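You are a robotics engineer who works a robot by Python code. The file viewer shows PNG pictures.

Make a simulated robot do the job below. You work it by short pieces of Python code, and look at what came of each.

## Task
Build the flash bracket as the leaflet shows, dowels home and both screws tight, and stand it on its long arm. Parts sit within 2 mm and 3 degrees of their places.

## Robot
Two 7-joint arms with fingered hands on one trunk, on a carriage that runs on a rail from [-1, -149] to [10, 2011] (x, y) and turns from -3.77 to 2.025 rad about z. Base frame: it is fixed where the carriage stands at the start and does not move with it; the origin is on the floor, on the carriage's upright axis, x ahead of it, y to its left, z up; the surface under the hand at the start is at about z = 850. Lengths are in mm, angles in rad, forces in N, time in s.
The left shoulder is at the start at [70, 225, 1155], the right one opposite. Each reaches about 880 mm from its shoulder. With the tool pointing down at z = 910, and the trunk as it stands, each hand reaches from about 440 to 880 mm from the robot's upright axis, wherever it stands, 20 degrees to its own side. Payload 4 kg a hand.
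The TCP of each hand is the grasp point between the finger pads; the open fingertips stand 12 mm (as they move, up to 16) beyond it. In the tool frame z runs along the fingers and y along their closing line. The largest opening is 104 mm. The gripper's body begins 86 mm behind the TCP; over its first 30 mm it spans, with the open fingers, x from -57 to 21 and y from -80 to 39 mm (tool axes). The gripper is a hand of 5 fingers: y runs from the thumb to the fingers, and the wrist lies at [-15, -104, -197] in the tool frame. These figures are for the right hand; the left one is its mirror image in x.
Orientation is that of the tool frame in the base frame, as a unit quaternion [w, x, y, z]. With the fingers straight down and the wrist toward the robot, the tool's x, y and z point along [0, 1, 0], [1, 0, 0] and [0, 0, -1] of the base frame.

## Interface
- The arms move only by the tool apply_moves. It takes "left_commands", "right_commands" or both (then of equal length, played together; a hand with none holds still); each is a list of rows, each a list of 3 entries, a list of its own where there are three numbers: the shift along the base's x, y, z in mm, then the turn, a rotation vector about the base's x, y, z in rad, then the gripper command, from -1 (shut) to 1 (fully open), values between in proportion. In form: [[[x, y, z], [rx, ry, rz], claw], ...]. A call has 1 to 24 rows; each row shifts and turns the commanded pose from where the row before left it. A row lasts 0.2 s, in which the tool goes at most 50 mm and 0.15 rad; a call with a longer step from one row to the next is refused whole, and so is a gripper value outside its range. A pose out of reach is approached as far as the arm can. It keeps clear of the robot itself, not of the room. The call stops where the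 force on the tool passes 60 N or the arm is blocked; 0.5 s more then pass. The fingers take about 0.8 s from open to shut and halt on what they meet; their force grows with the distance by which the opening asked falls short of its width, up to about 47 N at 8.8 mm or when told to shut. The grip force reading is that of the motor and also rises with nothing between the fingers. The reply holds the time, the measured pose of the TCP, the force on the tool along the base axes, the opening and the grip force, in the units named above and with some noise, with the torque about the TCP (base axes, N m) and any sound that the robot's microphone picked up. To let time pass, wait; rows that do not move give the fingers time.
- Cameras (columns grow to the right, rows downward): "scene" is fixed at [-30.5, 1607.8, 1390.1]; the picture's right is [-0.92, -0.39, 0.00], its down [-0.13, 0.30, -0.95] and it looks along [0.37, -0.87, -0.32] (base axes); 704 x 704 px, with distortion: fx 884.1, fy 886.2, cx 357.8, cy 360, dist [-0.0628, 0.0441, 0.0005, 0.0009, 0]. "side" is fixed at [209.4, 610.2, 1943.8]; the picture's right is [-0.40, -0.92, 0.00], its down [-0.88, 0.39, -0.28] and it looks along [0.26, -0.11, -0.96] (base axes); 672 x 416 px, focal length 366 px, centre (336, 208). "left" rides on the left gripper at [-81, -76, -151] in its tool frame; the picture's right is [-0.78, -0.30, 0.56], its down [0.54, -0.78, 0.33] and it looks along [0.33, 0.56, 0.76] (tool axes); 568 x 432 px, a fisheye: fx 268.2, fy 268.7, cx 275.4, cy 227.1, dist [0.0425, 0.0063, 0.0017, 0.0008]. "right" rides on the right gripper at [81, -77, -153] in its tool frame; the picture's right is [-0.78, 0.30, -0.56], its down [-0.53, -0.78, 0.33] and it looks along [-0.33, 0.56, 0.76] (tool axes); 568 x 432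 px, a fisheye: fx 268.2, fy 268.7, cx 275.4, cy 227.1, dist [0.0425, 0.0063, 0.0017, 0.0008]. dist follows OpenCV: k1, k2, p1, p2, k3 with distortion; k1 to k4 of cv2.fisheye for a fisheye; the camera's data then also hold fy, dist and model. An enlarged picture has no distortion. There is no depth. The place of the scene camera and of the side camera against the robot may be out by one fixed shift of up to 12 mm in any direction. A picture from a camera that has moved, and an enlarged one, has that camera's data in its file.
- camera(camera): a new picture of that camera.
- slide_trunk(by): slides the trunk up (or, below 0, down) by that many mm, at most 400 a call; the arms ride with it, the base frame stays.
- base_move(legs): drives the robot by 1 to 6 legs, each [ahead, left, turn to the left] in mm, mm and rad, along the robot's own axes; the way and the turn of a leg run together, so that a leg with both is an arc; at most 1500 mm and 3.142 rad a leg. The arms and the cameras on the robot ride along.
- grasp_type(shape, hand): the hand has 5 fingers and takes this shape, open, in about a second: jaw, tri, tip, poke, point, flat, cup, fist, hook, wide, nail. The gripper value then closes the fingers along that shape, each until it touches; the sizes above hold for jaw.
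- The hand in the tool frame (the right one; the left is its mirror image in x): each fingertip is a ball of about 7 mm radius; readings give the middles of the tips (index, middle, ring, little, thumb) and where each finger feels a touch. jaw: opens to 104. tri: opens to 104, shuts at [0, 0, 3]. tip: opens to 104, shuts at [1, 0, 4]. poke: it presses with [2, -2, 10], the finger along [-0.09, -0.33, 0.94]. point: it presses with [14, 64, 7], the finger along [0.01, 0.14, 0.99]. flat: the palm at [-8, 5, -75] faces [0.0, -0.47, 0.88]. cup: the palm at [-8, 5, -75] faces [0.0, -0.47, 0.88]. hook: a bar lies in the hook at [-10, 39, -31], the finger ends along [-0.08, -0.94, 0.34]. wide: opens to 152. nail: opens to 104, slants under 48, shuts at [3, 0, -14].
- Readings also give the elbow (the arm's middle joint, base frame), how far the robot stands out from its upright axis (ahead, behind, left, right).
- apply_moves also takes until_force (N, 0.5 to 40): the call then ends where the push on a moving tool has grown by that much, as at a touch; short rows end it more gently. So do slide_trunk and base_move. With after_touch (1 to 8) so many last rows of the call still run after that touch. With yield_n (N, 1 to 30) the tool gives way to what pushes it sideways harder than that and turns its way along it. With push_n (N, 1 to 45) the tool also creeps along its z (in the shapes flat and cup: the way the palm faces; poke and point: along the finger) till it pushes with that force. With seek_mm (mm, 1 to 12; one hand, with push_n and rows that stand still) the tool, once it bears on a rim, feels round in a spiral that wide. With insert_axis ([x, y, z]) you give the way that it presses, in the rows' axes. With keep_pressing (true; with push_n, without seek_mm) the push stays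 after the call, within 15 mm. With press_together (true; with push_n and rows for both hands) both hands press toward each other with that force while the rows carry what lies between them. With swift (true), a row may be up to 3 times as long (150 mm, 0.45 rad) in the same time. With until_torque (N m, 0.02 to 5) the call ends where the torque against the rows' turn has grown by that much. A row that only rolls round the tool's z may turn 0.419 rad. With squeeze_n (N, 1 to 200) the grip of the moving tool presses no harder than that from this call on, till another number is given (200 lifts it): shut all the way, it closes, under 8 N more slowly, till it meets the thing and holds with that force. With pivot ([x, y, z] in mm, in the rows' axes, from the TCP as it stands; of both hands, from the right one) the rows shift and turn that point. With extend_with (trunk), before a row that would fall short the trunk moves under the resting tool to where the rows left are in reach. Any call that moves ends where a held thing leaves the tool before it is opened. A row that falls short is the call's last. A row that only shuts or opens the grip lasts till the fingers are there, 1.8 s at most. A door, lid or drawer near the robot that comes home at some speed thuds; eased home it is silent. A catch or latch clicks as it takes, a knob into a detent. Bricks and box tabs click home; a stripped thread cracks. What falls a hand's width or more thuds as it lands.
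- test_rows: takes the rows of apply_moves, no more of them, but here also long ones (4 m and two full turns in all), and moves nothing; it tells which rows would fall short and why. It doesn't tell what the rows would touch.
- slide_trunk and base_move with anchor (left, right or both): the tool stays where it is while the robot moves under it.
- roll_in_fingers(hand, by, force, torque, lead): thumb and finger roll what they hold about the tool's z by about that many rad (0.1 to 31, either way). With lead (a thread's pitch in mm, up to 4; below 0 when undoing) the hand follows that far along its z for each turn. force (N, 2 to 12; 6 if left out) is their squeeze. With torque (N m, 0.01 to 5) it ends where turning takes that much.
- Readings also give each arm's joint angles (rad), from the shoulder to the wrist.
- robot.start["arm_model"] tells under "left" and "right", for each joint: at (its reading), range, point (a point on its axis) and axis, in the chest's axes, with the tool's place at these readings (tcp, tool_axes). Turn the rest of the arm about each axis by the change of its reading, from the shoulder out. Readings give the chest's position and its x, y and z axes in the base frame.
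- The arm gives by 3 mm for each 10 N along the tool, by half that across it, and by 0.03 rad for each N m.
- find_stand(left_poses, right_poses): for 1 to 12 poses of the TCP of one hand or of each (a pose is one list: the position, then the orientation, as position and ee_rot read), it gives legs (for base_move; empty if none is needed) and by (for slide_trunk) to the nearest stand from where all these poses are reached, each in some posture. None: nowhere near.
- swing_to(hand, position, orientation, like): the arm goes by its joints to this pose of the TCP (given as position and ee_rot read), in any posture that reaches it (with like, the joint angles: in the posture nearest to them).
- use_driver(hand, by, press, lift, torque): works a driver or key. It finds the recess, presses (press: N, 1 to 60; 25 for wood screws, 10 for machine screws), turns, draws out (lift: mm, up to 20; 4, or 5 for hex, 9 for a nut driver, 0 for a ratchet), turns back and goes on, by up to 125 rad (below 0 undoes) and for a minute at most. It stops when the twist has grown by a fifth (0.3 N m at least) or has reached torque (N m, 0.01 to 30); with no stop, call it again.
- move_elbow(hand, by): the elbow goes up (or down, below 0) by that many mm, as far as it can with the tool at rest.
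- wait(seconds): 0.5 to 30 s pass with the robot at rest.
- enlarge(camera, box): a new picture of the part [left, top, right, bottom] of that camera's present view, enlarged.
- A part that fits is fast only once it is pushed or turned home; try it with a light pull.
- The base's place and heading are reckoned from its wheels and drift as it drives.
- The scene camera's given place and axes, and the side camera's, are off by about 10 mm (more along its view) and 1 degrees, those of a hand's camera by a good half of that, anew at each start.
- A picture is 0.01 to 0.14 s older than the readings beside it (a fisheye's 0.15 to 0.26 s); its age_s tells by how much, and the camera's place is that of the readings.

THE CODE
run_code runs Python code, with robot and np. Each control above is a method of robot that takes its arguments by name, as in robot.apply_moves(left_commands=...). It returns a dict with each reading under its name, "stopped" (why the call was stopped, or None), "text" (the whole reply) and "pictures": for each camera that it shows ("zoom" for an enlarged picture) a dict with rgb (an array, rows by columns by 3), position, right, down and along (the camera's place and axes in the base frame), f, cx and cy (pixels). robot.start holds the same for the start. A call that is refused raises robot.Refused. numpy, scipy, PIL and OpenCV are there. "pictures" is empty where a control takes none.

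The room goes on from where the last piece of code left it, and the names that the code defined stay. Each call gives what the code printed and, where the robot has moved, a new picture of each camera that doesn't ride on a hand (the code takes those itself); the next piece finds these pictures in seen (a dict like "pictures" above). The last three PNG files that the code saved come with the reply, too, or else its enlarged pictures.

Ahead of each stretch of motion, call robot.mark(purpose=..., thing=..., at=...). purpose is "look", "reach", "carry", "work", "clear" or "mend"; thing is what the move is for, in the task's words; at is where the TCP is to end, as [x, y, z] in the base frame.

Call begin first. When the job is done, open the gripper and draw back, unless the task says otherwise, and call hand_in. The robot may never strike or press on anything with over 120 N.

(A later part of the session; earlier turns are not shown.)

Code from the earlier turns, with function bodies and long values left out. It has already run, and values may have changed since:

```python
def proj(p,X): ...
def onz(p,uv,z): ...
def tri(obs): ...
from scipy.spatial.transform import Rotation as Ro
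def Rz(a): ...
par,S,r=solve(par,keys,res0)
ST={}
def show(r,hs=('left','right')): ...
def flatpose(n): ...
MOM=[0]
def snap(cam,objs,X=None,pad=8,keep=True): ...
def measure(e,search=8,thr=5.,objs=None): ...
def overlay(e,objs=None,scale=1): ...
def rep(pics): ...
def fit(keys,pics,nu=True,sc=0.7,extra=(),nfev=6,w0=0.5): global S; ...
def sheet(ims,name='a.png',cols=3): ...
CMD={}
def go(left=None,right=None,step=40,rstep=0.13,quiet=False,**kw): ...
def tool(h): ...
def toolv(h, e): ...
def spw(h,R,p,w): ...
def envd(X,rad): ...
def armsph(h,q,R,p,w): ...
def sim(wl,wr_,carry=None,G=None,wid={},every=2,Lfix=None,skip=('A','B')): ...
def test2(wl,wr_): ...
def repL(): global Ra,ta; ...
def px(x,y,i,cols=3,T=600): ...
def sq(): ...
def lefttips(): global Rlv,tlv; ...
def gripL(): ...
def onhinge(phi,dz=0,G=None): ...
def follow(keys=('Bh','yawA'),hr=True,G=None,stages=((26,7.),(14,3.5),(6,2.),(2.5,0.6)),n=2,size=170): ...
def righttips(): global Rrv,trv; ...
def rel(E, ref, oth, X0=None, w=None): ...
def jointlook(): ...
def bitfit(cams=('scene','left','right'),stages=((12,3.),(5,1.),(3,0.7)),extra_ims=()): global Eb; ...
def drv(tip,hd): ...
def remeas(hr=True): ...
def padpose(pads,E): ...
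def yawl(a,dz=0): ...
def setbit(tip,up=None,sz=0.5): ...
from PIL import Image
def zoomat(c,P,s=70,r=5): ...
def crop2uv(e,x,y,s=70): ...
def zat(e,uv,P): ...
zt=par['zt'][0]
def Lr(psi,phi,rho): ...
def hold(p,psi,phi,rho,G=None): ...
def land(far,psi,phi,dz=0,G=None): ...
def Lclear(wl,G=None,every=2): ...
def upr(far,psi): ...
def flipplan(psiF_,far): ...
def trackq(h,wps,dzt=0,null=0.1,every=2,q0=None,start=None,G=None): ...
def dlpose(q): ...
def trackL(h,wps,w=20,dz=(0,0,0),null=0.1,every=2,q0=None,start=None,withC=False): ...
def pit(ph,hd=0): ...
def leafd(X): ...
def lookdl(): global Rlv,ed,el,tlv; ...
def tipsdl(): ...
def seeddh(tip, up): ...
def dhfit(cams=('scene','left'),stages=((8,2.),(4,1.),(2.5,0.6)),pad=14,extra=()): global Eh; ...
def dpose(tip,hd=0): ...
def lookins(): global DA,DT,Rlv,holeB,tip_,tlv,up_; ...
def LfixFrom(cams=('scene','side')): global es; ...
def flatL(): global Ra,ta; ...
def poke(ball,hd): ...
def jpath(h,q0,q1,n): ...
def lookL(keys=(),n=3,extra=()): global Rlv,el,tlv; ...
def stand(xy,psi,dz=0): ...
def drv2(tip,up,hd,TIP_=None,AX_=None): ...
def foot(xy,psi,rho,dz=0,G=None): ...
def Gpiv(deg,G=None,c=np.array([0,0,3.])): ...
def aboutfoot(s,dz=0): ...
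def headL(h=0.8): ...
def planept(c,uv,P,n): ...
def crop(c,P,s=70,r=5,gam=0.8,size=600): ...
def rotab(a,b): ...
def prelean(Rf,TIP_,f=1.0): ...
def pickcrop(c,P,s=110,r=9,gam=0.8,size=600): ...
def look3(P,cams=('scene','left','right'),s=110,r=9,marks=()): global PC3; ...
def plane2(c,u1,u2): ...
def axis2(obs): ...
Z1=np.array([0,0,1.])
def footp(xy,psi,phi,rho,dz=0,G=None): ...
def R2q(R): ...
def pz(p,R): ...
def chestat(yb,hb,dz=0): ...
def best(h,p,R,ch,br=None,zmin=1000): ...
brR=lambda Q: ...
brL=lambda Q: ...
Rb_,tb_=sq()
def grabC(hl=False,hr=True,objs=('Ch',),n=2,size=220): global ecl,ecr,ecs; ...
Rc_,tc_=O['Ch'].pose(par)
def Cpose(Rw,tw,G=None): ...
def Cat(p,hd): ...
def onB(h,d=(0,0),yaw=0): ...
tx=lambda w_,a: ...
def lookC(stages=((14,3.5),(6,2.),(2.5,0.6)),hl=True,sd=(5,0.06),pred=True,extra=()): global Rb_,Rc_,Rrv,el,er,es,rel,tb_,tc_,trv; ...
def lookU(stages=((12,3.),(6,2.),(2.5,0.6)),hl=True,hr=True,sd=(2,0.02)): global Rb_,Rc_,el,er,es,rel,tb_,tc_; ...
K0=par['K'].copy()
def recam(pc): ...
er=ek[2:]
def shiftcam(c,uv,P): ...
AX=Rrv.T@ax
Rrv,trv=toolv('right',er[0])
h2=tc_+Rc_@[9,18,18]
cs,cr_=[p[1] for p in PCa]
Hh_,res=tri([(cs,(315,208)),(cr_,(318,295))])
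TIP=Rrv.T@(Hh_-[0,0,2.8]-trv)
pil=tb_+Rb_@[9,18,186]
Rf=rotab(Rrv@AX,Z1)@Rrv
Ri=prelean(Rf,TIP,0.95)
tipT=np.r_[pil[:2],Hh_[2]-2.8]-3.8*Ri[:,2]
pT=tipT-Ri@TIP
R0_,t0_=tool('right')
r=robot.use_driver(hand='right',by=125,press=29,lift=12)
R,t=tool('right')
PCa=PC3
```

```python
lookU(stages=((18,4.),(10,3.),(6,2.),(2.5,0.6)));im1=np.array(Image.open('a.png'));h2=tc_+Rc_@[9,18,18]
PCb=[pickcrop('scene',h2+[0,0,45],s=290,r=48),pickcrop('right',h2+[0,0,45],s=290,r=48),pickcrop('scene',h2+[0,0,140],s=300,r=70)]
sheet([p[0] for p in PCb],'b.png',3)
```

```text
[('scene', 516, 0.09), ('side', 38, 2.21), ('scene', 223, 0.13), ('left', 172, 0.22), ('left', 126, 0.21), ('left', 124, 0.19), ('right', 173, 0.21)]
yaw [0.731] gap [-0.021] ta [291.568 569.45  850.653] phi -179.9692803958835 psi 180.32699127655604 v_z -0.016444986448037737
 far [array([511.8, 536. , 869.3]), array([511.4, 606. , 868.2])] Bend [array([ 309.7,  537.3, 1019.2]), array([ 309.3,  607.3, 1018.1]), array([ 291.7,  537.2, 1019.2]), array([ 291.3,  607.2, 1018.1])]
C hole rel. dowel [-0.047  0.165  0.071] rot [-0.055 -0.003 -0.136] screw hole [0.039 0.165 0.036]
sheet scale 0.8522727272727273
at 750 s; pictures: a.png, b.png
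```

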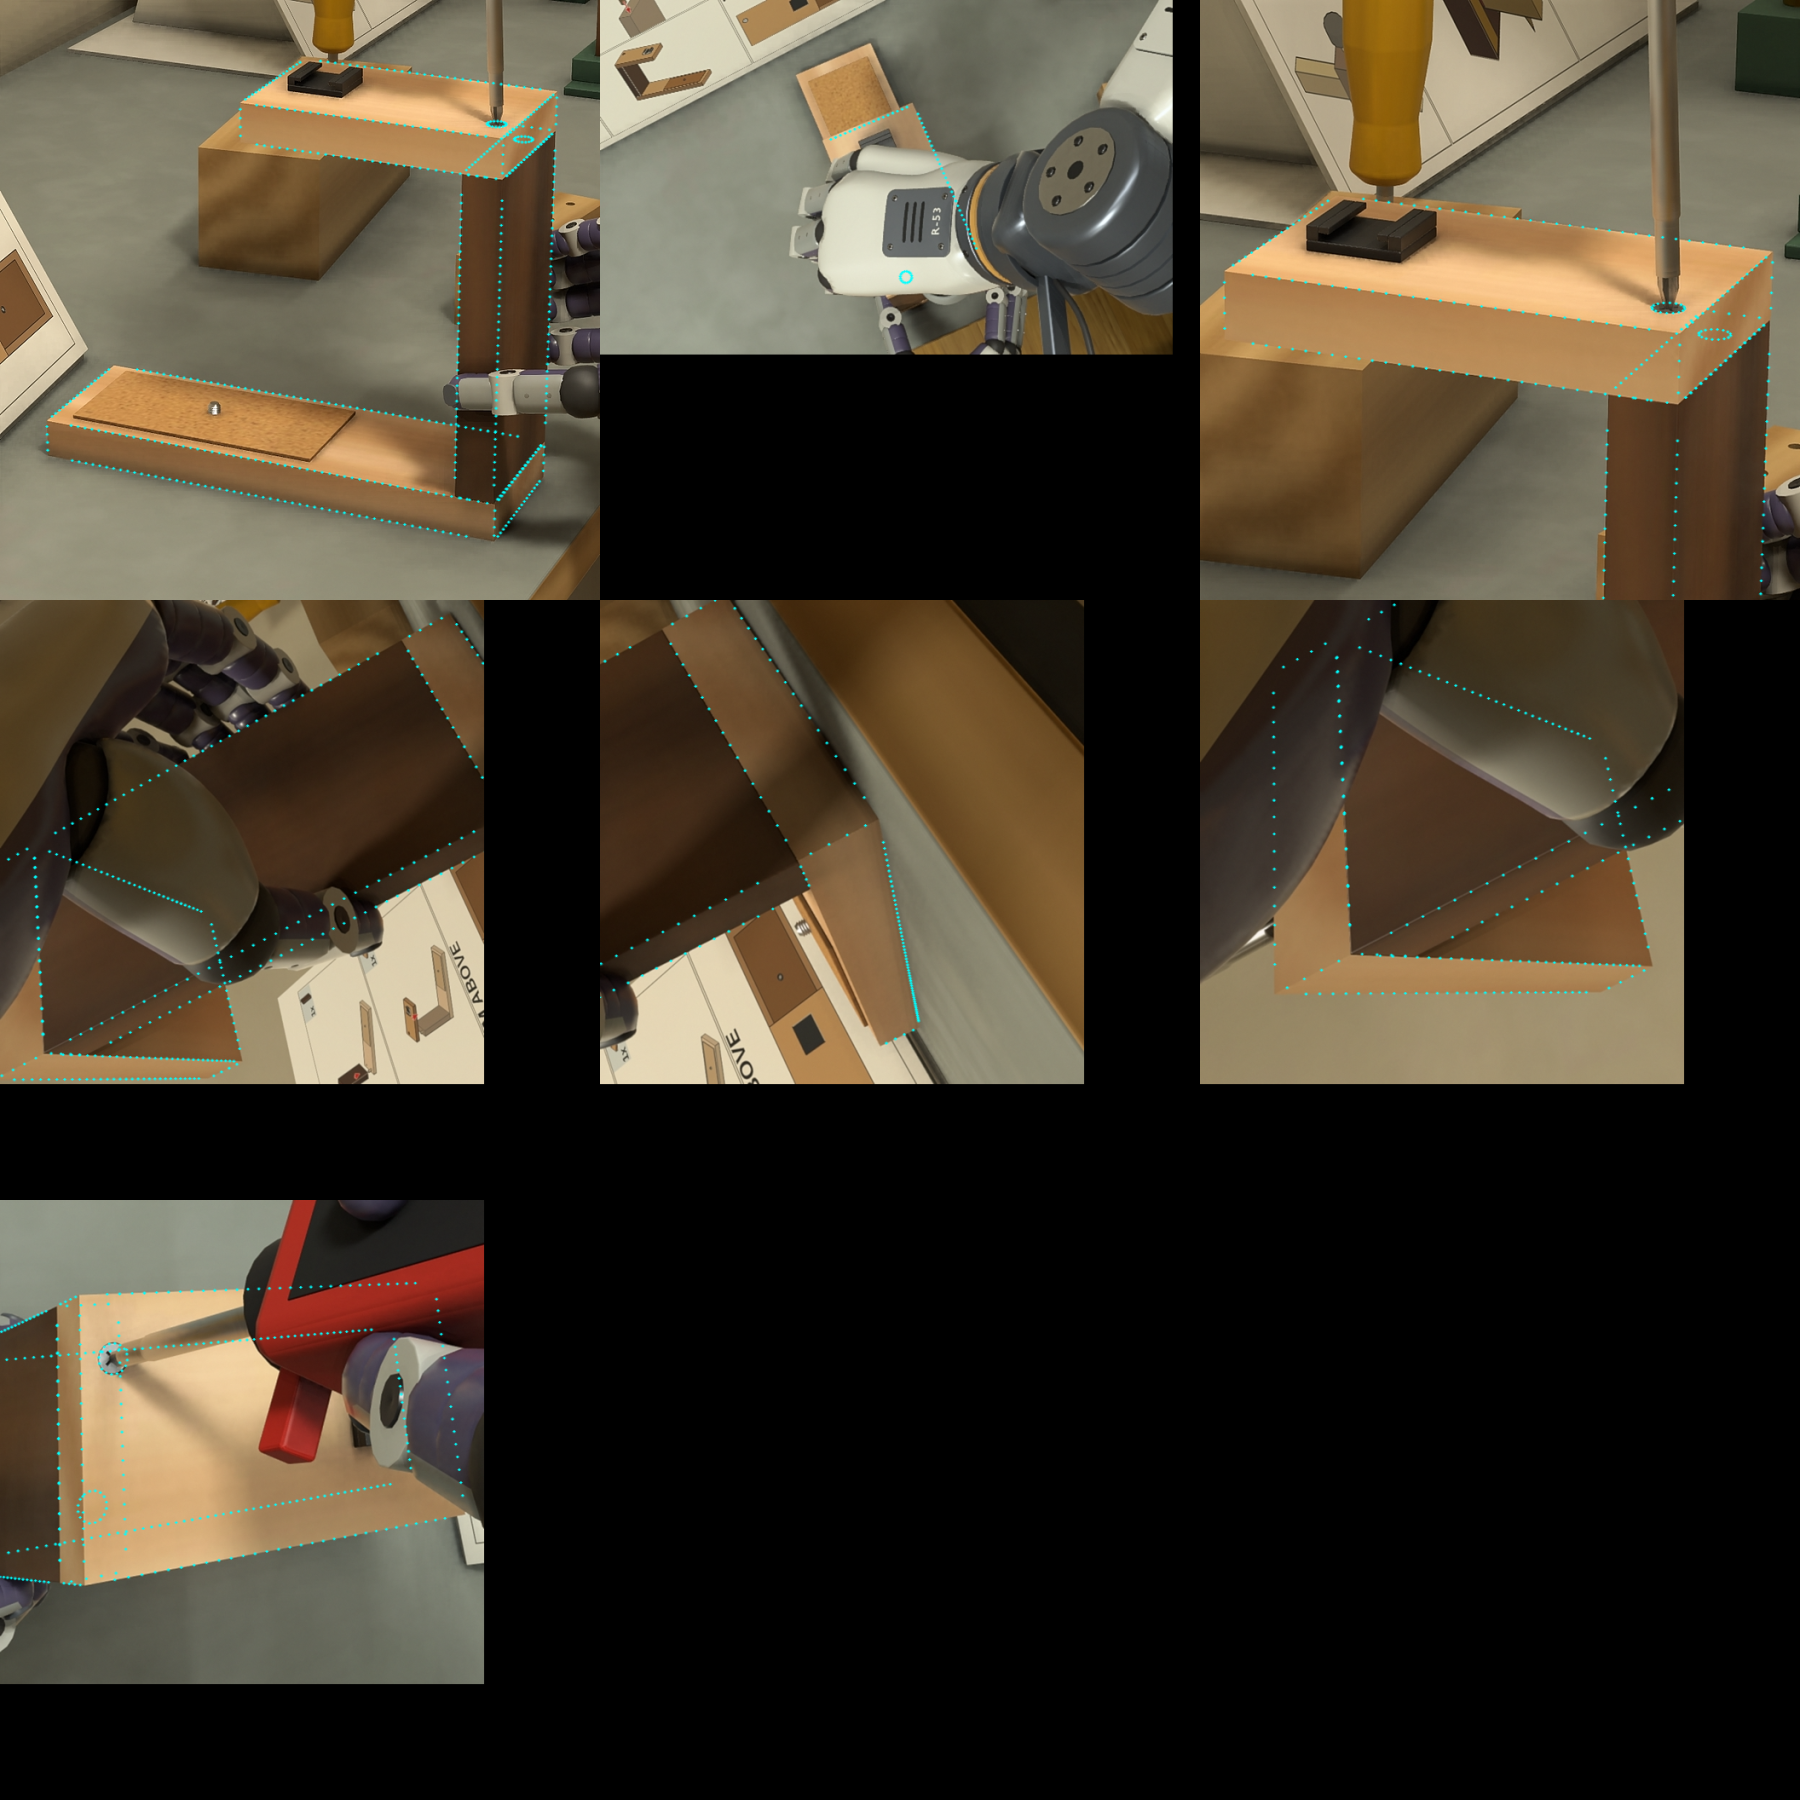

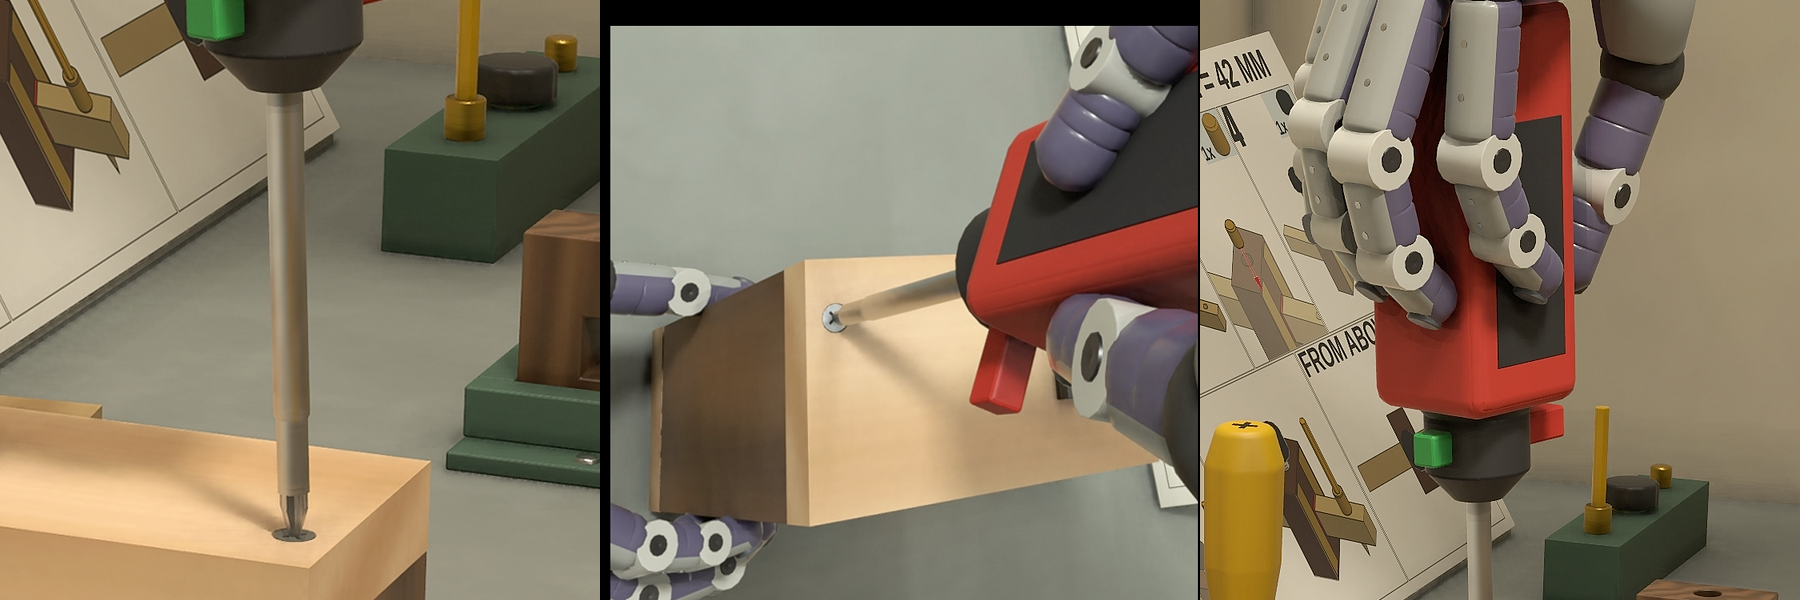

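```python
cs,cr_,cs3=[recam(p) for p in PCb]
Rrv,trv=toolv('right',er[0]);CMD['right']=(Rrv,trv)
ax=axis2([(cs,(294,530),(284,95)),(cr_,(238,317),(357,284))]);print(ax)
tipw=h2-[0,0,1.2];TIP=Rrv.T@(tipw-trv);AX=Rrv.T@ax;print(TIP,AX)
d=np.ravel(onz(cr_,(430,141),tipw[2]+128))-np.ravel(onz(cr_,(401,264),tipw[2]+128));hb_=np.degrees(np.arctan2(d[1],d[0]));hh=np.degrees(np.arctan2(Rrv[1,1],Rrv[0,1]));print(hb_,hh,np.linalg.norm(d))
ek=[snap('side',['K'],pad=10),snap('scene',['K'],pad=10)]
for s_,sc_ in((12,3.),(5,1.5),(2.5,0.6)):
    for e in ek: measure(e,s_)
    fit(['K'],ek,nu=False,sc=sc_,nfev=3)
rep(ek);print(par['K'],K0);RK_,tK_=flatpose('K')(par);holeK=tK_+RK_@(Rz(K0[2]).T@(np.array([522.9,294.4,920.6])-np.r_[K0[:2],zt]));print(holeK)
sheet([overlay(e) for e in ek],'a.png',2)
hK=8-(hb_-hh)
pK,RK=drv2(np.r_[holeK[:2],940],Z1,hK)
wr=[(trv+[-1.2,-4,0.5],None,-1,2),(trv+[-1.2,-4,10],None,-1,2),(trv+[4,-14,30],None,-1,2),(*drv2([390,470,1058],Z1,hh-30),-1,5),(*drv2([490,340,990],Z1,hK+8),-1,6),(pK+[0,0,18],RK,-1,3),(pK,RK,-1,2),(None,None,-1,2)]
test2(None,wr);Q=sim(None,wr,wid={'left':70,'right':40},every=3)
X,rad=spw('right',RK,pK-[0,0,87],40);print(envd(X,rad))
```

```text
res [0. 0.]
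[0.051 0.012 0.999]
[-16.25   -4.599 150.692] [-0.029  0.051 -0.998]
68.92236990579326 61.57121554196472 25.212273482023882
[('side', 114, 0.45), ('scene', 100, 0.37)]
[518.068 346.425  -1.473] [517.973 346.868  -1.472]
[522.942 293.952 920.6  ]
24 rows: every row is in reach
3 hands 185 Lmin z -0.0
    r [ 288.  596. 1191.] [ 2.    0.11 -1.76  1.38 -1.74  1.24 -1.92] e0 elb [ 419.  219. 1394.] L (307, 161) {}
6 hands 209 Lmin z -0.0
    r [ 293.  586. 1216.] [ 2.03  0.14 -1.74  1.4  -1.71  1.27 -1.94] e0 elb [ 423.  209. 1406.] L (332, 185) {}
9 hands 219 Lmin z -0.0
    r [ 343.  526. 1211.] [ 2.11  0.26 -1.81  1.59 -1.74  1.43 -1.62] e0 elb [ 446.  173. 1424.] L (327, 182) {}
12 hands 233 Lmin z -0.0
    r [ 394.  465. 1197.] [ 2.15  0.38 -1.88  1.75 -1.74  1.57 -1.38] e0 elb [ 471.  137. 1428.] L (317, 193) {}
15 hands 250 Lmin z -0.0
    r [ 448.  402. 1163.] [ 2.15  0.55 -1.97  1.91 -1.78  1.62 -1.21] e0 elb [ 503.   91. 1414.] L (303, 220) {}
18 hands 283 Lmin z -0.0
    r [ 496.  345. 1130.] [ 2.14  0.7  -2.06  2.01 -1.83  1.66 -1.09] e0 elb [ 527.   47. 1395.] L (304, 264) {}
21 hands 300 Lmin z -0.0
    r [ 520.  315. 1099.] [ 2.11  0.79 -2.12  2.05 -1.89  1.66 -1.02] e0 elb [ 538.   26. 1378.] L (303, 262) {'driver': 14}
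24 hands 293 Lmin z -0.0
    r [ 520.  315. 1090.] [ 2.09  0.78 -2.13  2.06 -1.9   1.65 -1.01] e0 elb [ 539.   28. 1374.] L (297, 255) {'driver': 8}
{'table': 139, 'holder': 137, 'block': 69, 'C': 385, 'driver': -3, 'yellow': 38, 'leaflet': 182, 'A': 245, 'B': 197}
at 750 s; pictures: scene, side, a.png
```

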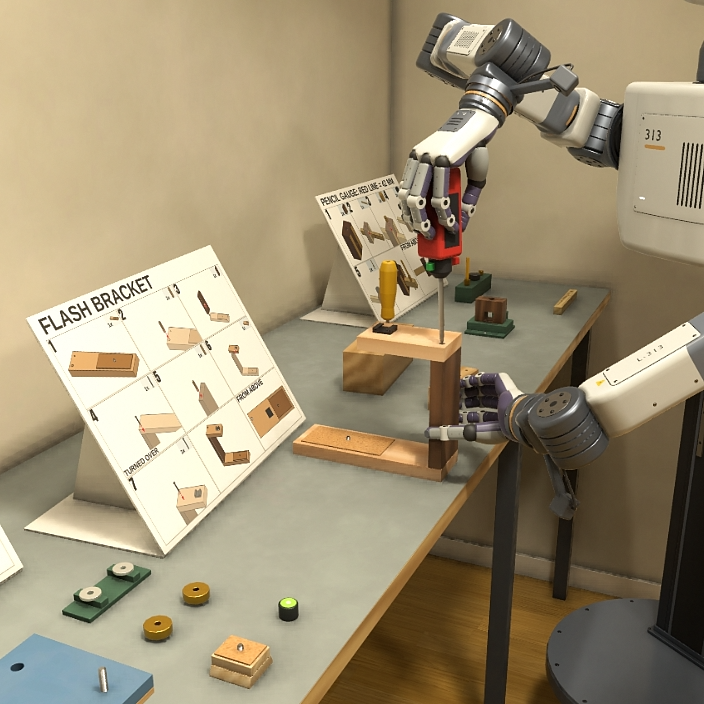

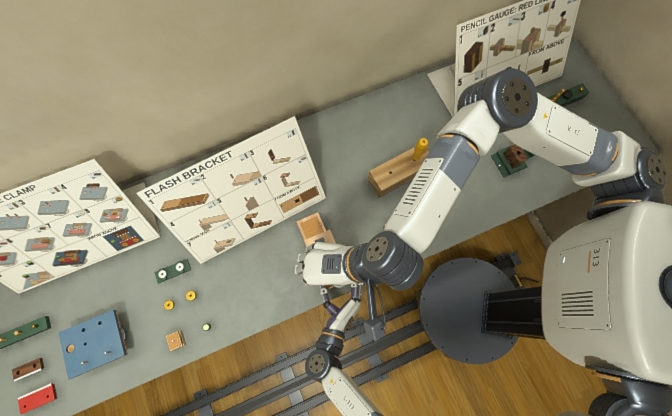

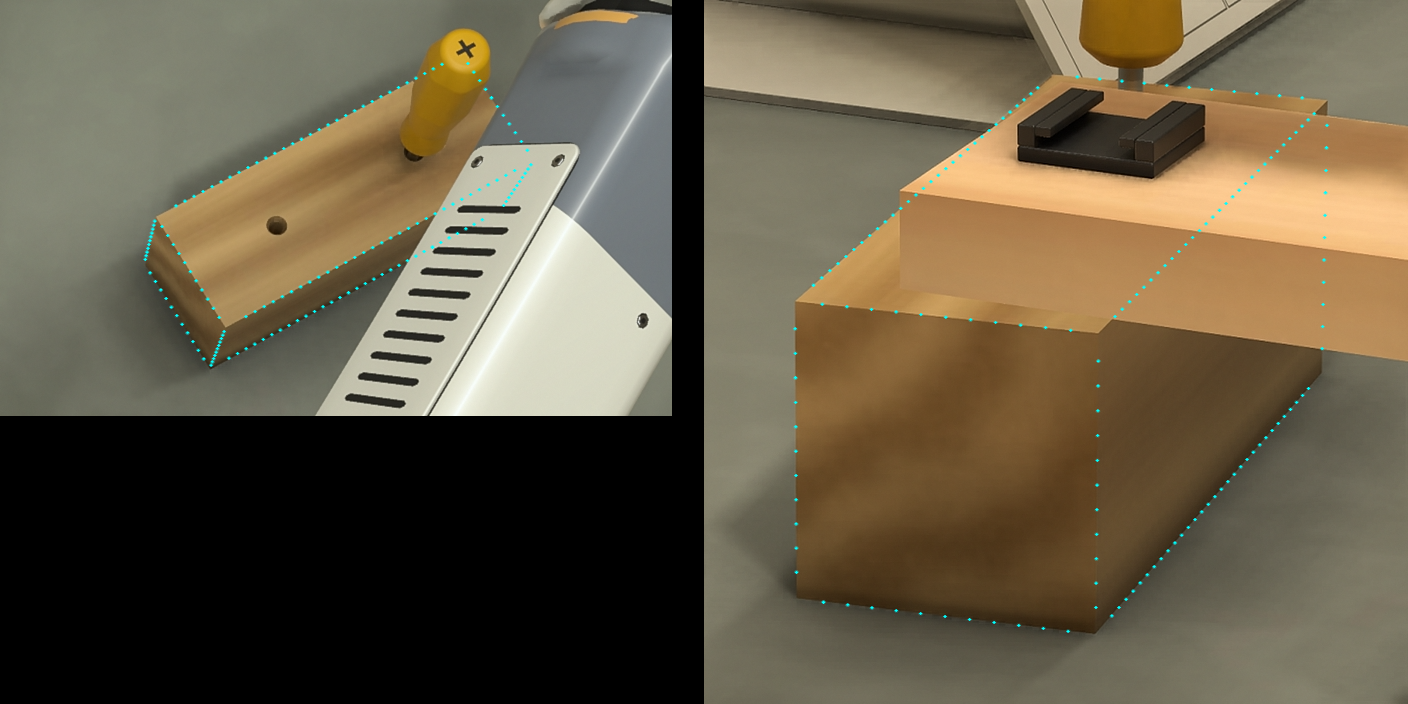

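```python
robot.mark(purpose='carry',thing='driver, back to its block',at=[float(x) for x in pK-[0,0,86]])
r=go(right=wr)
R,t=tool('right');tw=t+R@TIP;print('tip',tw)
look3(np.r_[holeK[:2],932],cams=('scene','side','right'),s=200,r=22,marks=(np.array(holeK),tw));PCa=PC3;im1=np.array(Image.open('a.png'))
look3(np.r_[holeK[:2],990],cams=('scene','side','right'),s=290,r=52,marks=[tw,tw+[0,0,40],tw+[0,0,80]]);PCb=PC3
Image.fromarray(np.vstack([im1,np.array(Image.open('a.png'))])).save('a.png')
```

```text
t 754.7 stopped: None
right [ 520.8  313.5 1089.1] y [0.998 0.014 0.065] z [ 0.065 -0.036 -0.997] F [0.3, 0.6, -3.3] T [0.09, 0.04, 0.01] w 22.4 g 47.3 q [2.084, 0.778, -2.115, 2.056, -1.911, 1.67, -1.007] elb [542.3, 30.4, 1372.6]
left_mean force: [0.25, -1.2, 0.27] | left_touch: [[-5.4, 33.2, 3.8], [10.8, 31.9, 3.4], [26.9, 30.2, 1.5], [41.8, 30.5, -14.3], [-0.2, -38.5, 3.1]] | right_mean force: [-0.14, -0.07, -3.06] | right_touch: [[0.0, 12.7, -13.8], [-12.6, 25.4, 5.5], [-25.6, 26.9, 0.1], [-42.4, 25.2, -66.6], [-11.4, -17.6, 1.4]] | right joints allow a turn about the tool's z of: [4.538, -1.571] | stops so far: 1, the hardest at 65 N
right off cmd [ 0.267 -0.677  0.552] [-0.008 -0.013 -0.   ]
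tip [525.144 292.035 940.783]
at 755 s; pictures: scene, side, a.png
```

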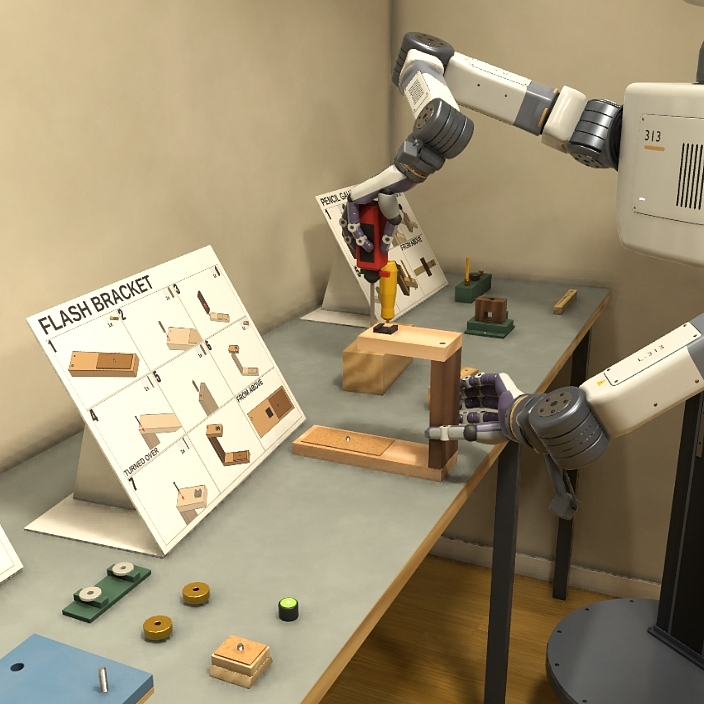

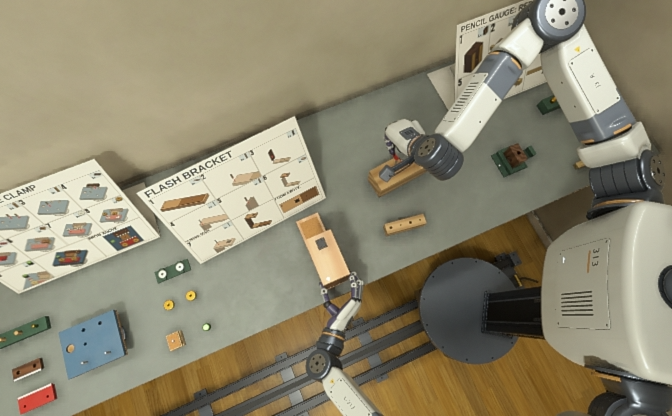

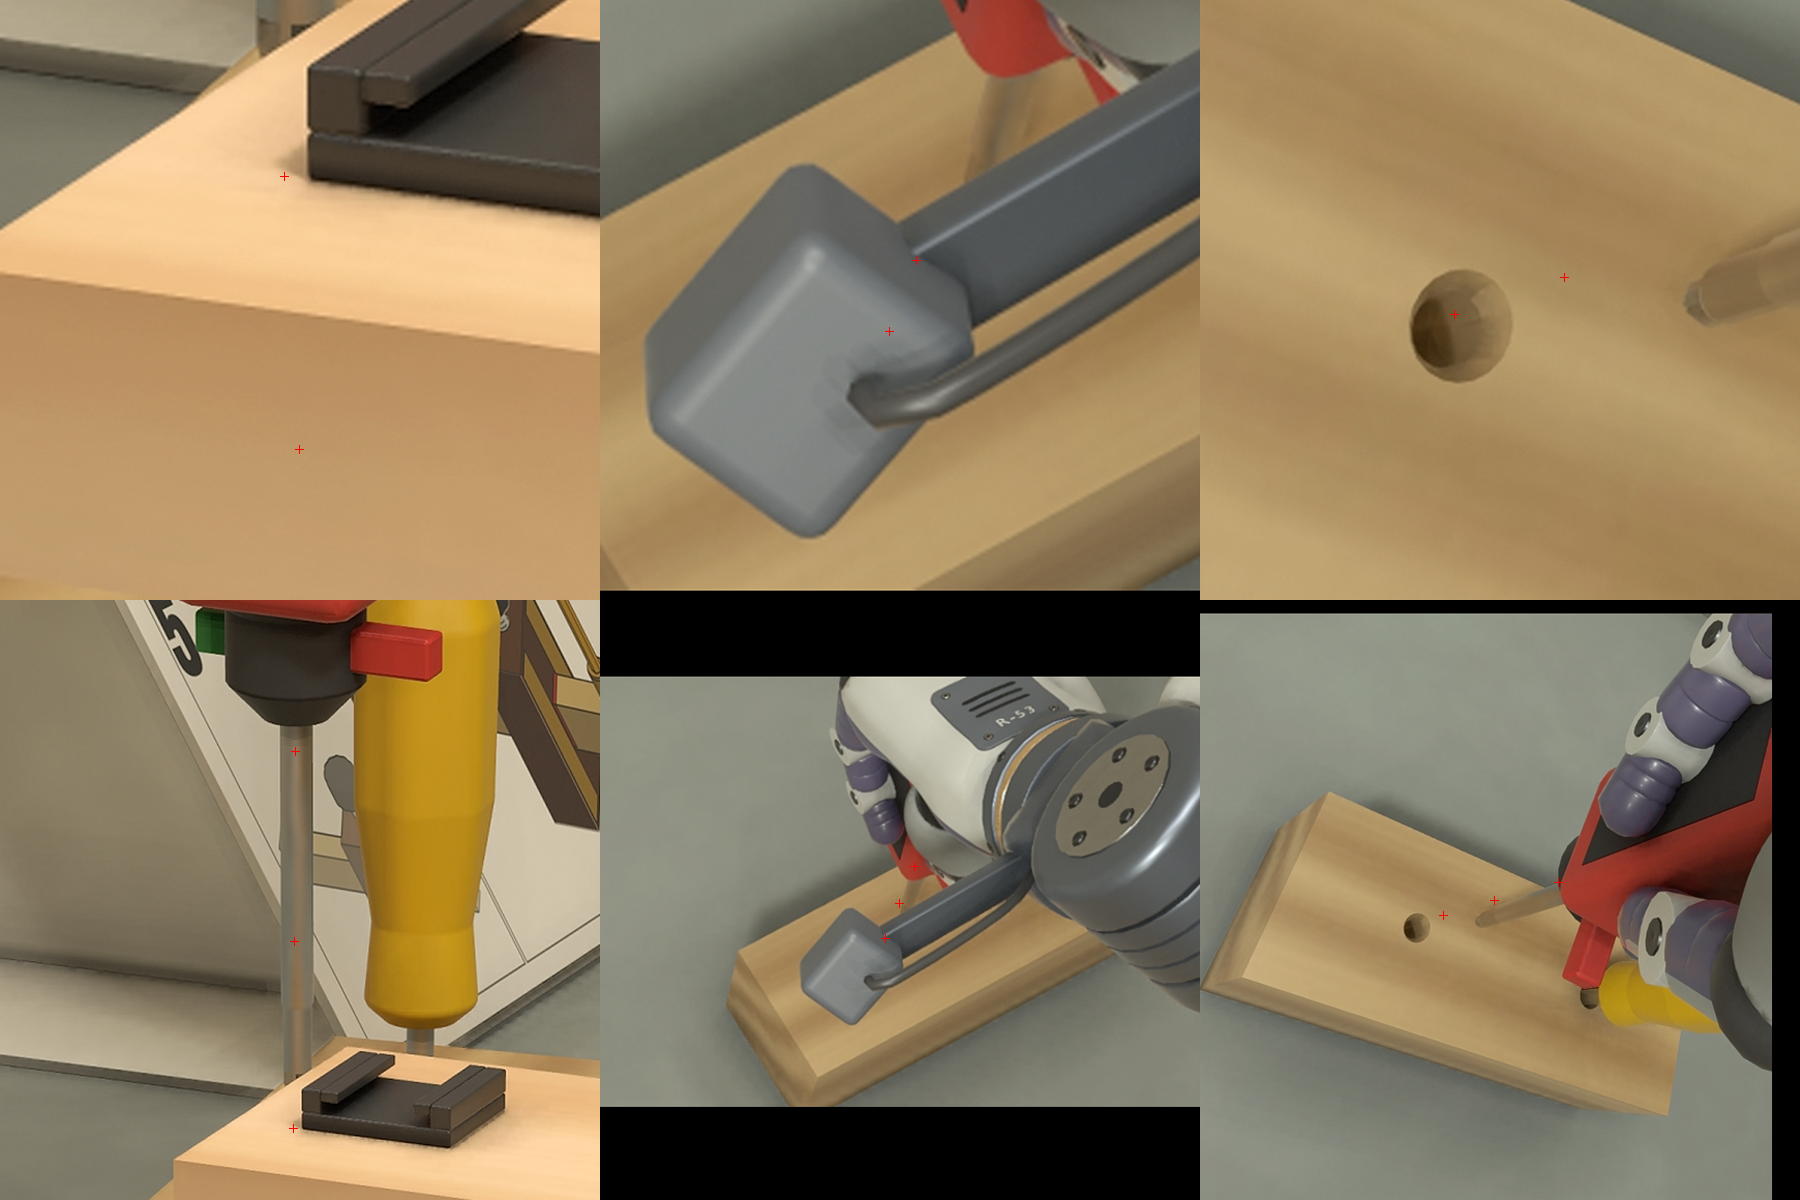

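```python
from scipy.optimize import least_squares
cs,cd,cr_=[p[1] for p in PCa];cs2,cd2,cr2=[p[1] for p in PCb]
crs,off=shiftcam(cr_,(261,325),np.array(holeK));cr2s=dict(cr2);cr2s['position']=cr2['position']+off;print(off)
def fitbit(pts,lines,T0):
    def f(x):
        T=x[:3];a=np.array([x[3],x[4],1.]);a/=np.linalg.norm(a);o=[]
        for c,s_,uv in pts:
            P=T+a*s_;o+=list((proj(c,np.array([P]))[0]-uv)*np.linalg.norm(P-c['position'])/c['f'])
        for c,uv in lines:
            u0,u1=proj(c,np.array([T,T+a*60]));n=np.array([-(u1-u0)[1],(u1-u0)[0]]);n/=np.linalg.norm(n);o.append((np.array(uv)-u0)@n*np.linalg.norm(T-c['position'])/c['f'])
        return o
    s=least_squares(f,np.r_[T0,0,0]);a=np.array([s.x[3],s.x[4],1.]);print('res',np.round(s.fun,2),'sd',np.round(0.3*np.sqrt(np.diag(np.linalg.inv(s.jac.T@s.jac))),3));return s.x[:3],a/np.linalg.norm(a)
T,ax=fitbit([(cs,8.2,(297,25)),(cs2,85,(296,126)),(crs,0,(486,303))],[(crs,(599,254)),(cr2s,(358,293)),(cd,(414,80)),(cd,(393,155))],tw);print(T,ax)
R,t=tool('right');t=t+off;TIP=R.T@(T-t);AX=R.T@ax;print(TIP,AX,'axis at TCP',TIP+AX*TIP[2]);CMD['right']=(R,t)
d=np.ravel(onz(cr2s,(407,189),T[2]+128))-np.ravel(onz(cr2s,(384,264),T[2]+128));print('body heading',np.degrees(np.arctan2(d[1],d[0])),np.linalg.norm(d))
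print(ST['right_fingertips'],ST['right_touch'])
```

```text
[ 0.675  1.117 -0.193]
res [-0.16  0.21  0.06 -0.18  0.01 -0.14 -0.86  0.14  0.27  0.29] sd [0.243 0.281 0.287 0.006 0.009]
[529.295 280.284 940.538] [-0.031  0.091  0.995]
[-29.139  -1.29  151.442] [ 0.054  0.034 -0.998] axis at TCP [-20.965   3.811   0.307]
body heading 2.0501943011200776 20.824351901200206
[[4.5, -1.6, -3.3], [-12.3, 28.9, 4.1], [-26.0, 30.8, -0.5], [-42.4, 31.1, -12.2], [-11.4, -21.3, 0.9]] [[0.0, 12.7, -13.8], [-12.6, 25.4, 5.5], [-25.6, 26.9, 0.1], [-42.4, 25.2, -66.6], [-11.4, -17.6, 1.4]]
at 755 s; pictures: none, as the robot has not moved
```

```python
Rf=Rz(np.radians(4))@rotab(ax,Z1)@R;pK=np.r_[holeK[:2],929.5]-Rf@TIP;X,rad=spw('right',Rf,pK-[0,0,76],40);print(pK,envd(X,rad))
r=go(right=[(pK+[0,0,3],Rf,-1,4),(pK,Rf,-1,1),(None,None,-1,2)])
R,t=tool('right');tw=t+off+R@TIP;print('tip',tw)
look3(np.r_[holeK[:2],928],cams=('scene','side','right'),s=200,r=22,marks=(np.array(holeK),tw));PCa=PC3;im1=np.array(Image.open('a.png'))
look3(np.r_[holeK[:2],980],cams=('scene','side','right'),s=290,r=52,marks=[np.array(holeK)+[0,0,z_] for z_ in(0,45,90)]);PCb=PC3
Image.fromarray(np.vstack([im1,np.array(Image.open('a.png'))])).save('a.png')
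```

```text
[ 517.476  314.508 1082.252] {'table': 142, 'holder': 138, 'block': 72, 'C': 406, 'driver': -4, 'yellow': 39, 'leaflet': 183, 'A': 245, 'B': 212}
t 756.3 stopped: None
right [ 518.1  315.2 1081.2] y [0.996 0.081 0.03 ] z [ 0.026  0.055 -0.998] F [0.2, 1.1, -3.1] T [0.1, 0.01, 0.01] w 22.3 g 47.0 q [2.082, 0.855, -2.128, 2.119, -1.986, 1.564, -1.011] elb [546.8, 8.2, 1363.3]
left_mean force: [-0.26, -1.54, -0.17] | left_touch: [[-5.8, 33.1, 3.6], [11.8, 31.9, 3.6], [26.9, 30.9, 1.0], [42.4, 31.1, -14.1], [-0.1, -38.2, 2.4]] | right_mean force: [0.39, -0.41, -3.6] | right_touch: [[-1.7, 22.2, -35.5], [-12.9, 24.9, 4.8], [-27.5, 25.4, 0.0], [-42.5, 23.6, -67.2], [-14.0, -16.5, -0.8]] | right joints allow a turn about the tool's z of: [4.538, -1.396] | stops so far: 1, the hardest at 65 N
right off cmd [ 1.366  0.523 -2.359] [-0.002  0.004  0.002]
tip [524.445 295.309 926.969]
at 756 s; pictures: scene, side, a.png
```

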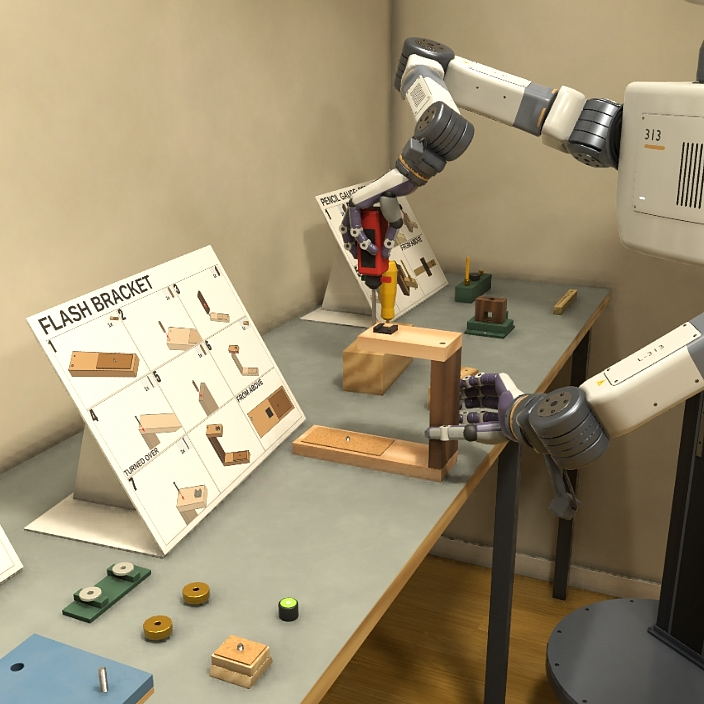

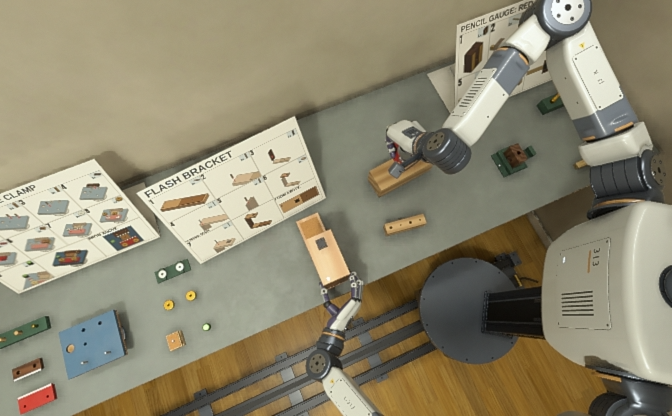

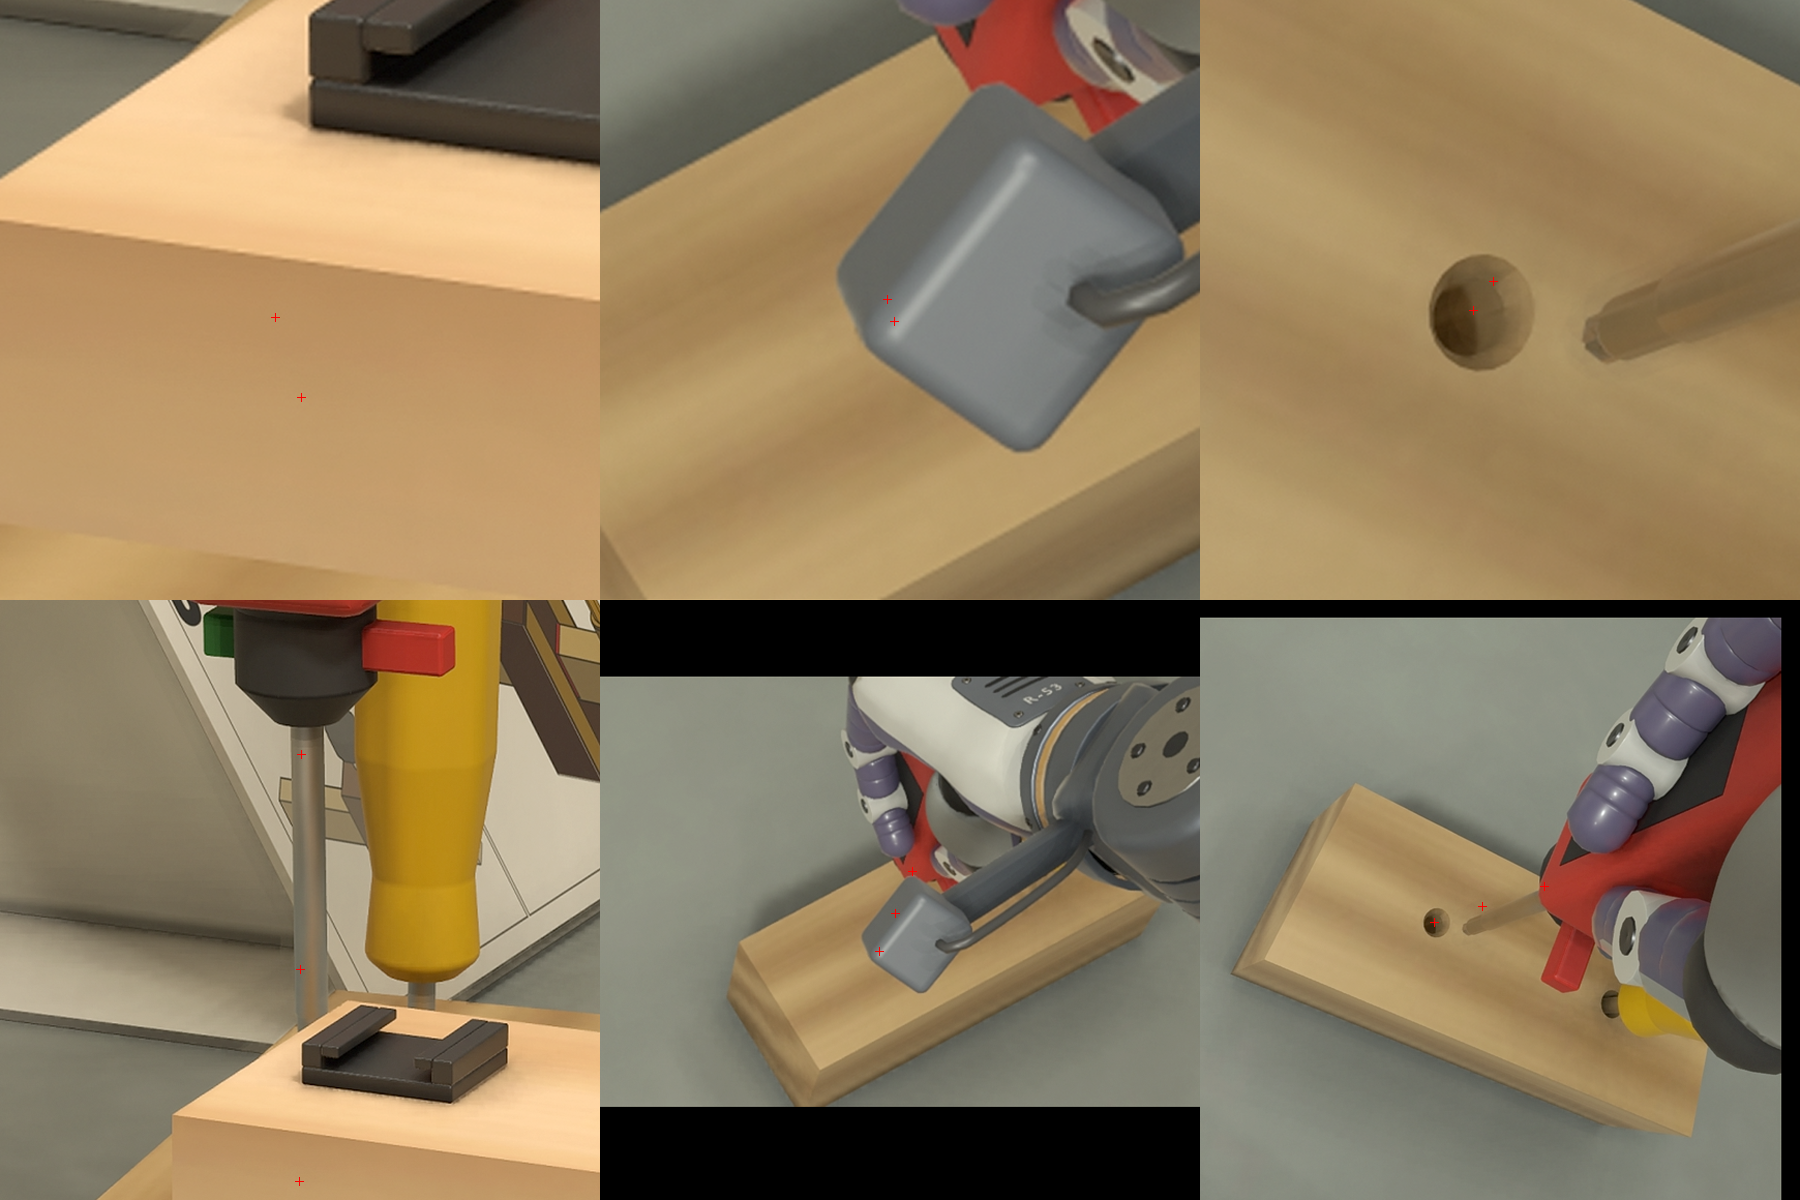

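```python
cs,cd,cr_=[p[1] for p in PCa];cs2,cd2,cr2=[p[1] for p in PCb]
crs,off=shiftcam(cr_,(281,312),np.array(holeK));cr2s=dict(cr2);cr2s['position']=cr2['position']+off;print(off)
TIPp=TIP.copy()
T,ax=fitbit([(cs2,85,(307,127)),(crs,0,(387,343))],[(crs,(599,254)),(cr2s,(343,300)),(cs2,(312,410))],tw);print(T,ax)
R,t=tool('right');t=t+off;TIP=R.T@(T-t);AX=R.T@ax;print(TIP,AX,'axis at TCP',TIP+AX*TIP[2],'creep',R@(TIP-TIPp));CMD['right']=(R,t)
print(ST['right_fingertips'],ST['right_touch'])
```

```text
[-0.131  0.76  -0.251]
res [-0.01  0.   -0.06 -0.17 -0.52  0.35 -0.03] sd [0.259 0.297 0.384 0.007 0.009]
[522.963 285.895 930.152] [0.009 0.04  0.999]
[-37.931  -2.584 147.694] [ 0.091  0.042 -0.995] axis at TCP [-24.446   3.57    0.746] creep [-0.676 -9.057  3.242]
[[5.2, -7.4, -6.1], [-13.7, 28.6, 4.7], [-27.6, 30.5, -0.1], [-42.4, 31.1, -12.2], [-14.3, -20.9, -0.5]] [[-1.7, 22.2, -35.5], [-12.9, 24.9, 4.8], [-27.5, 25.4, 0.0], [-42.5, 23.6, -67.2], [-14.0, -16.5, -0.8]]
at 756 s; pictures: none, as the robot has not moved
```

```python
Rf=rotab(ax,Z1)@R;pK=np.r_[holeK[:2]+[0,1.2],927]-Rf@TIP;print(pK)
r=go(right=[(pK,Rf,-1,2),(None,None,-1,1),(pK+[0,0,-22],Rf,-1,4),(None,None,-1,1)],until_force=6)
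R,t=tool('right');tw=t+off+R@TIP;print('tip',tw)
look3(np.r_[holeK[:2],928],cams=('scene','side','right'),s=200,r=22,marks=(np.array(holeK),tw));PCa=PC3;im1=np.array(Image.open('a.png'))
look3(np.r_[holeK[:2],980],cams=('scene','side','right'),s=290,r=52,marks=[np.array(holeK)+[0,0,z_] for z_ in(0,45,70)]);PCb=PC3
Image.fromarray(np.vstack([im1,np.array(Image.open('a.png'))])).save('a.png')
```

```text
[ 517.373  319.067 1077.519]
t 758.2 stopped: stopped in row 7 (right hand): the force on the tool changed by as much as was asked; the commanded pose now lies on the row's line, as far along as the tool got
right [ 516.5  316.6 1071.3] y [0.996 0.078 0.048] z [ 0.04   0.099 -0.994] F [0.5, 0.4, -2.8] T [0.05, -0.01, 0.0] w 22.6 g 47.5 q [2.058, 0.867, -2.133, 2.15, -2.049, 1.55, -0.953] elb [550.8, 3.2, 1357.1]
left_touch: [[-6.5, 33.5, 4.1], [10.6, 32.2, 4.2], [27.3, 30.7, 1.2], [42.2, 31.2, -13.1], [0.3, -38.5, 1.7]] | right_touch: [[-2.6, 22.3, -34.7], [-13.3, 26.9, 4.1], [-25.7, 26.3, 1.1], [-41.5, 24.3, -64.8], [-15.5, -15.6, -0.5]] | right joints allow a turn about the tool's z of: [4.538, -1.396] | stops so far: 1, the hardest at 65 N | stopped in row 7 (right hand): the force on the tool changed by as much as was asked; the commanded pose now lies on the row's line, as far along as the tool got
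right off cmd [-2.925 -2.828 16.035] [ 0.005 -0.007 -0.002]
tip [520.883 293.79  920.713]
at 758 s; pictures: scene, side, a.png
```

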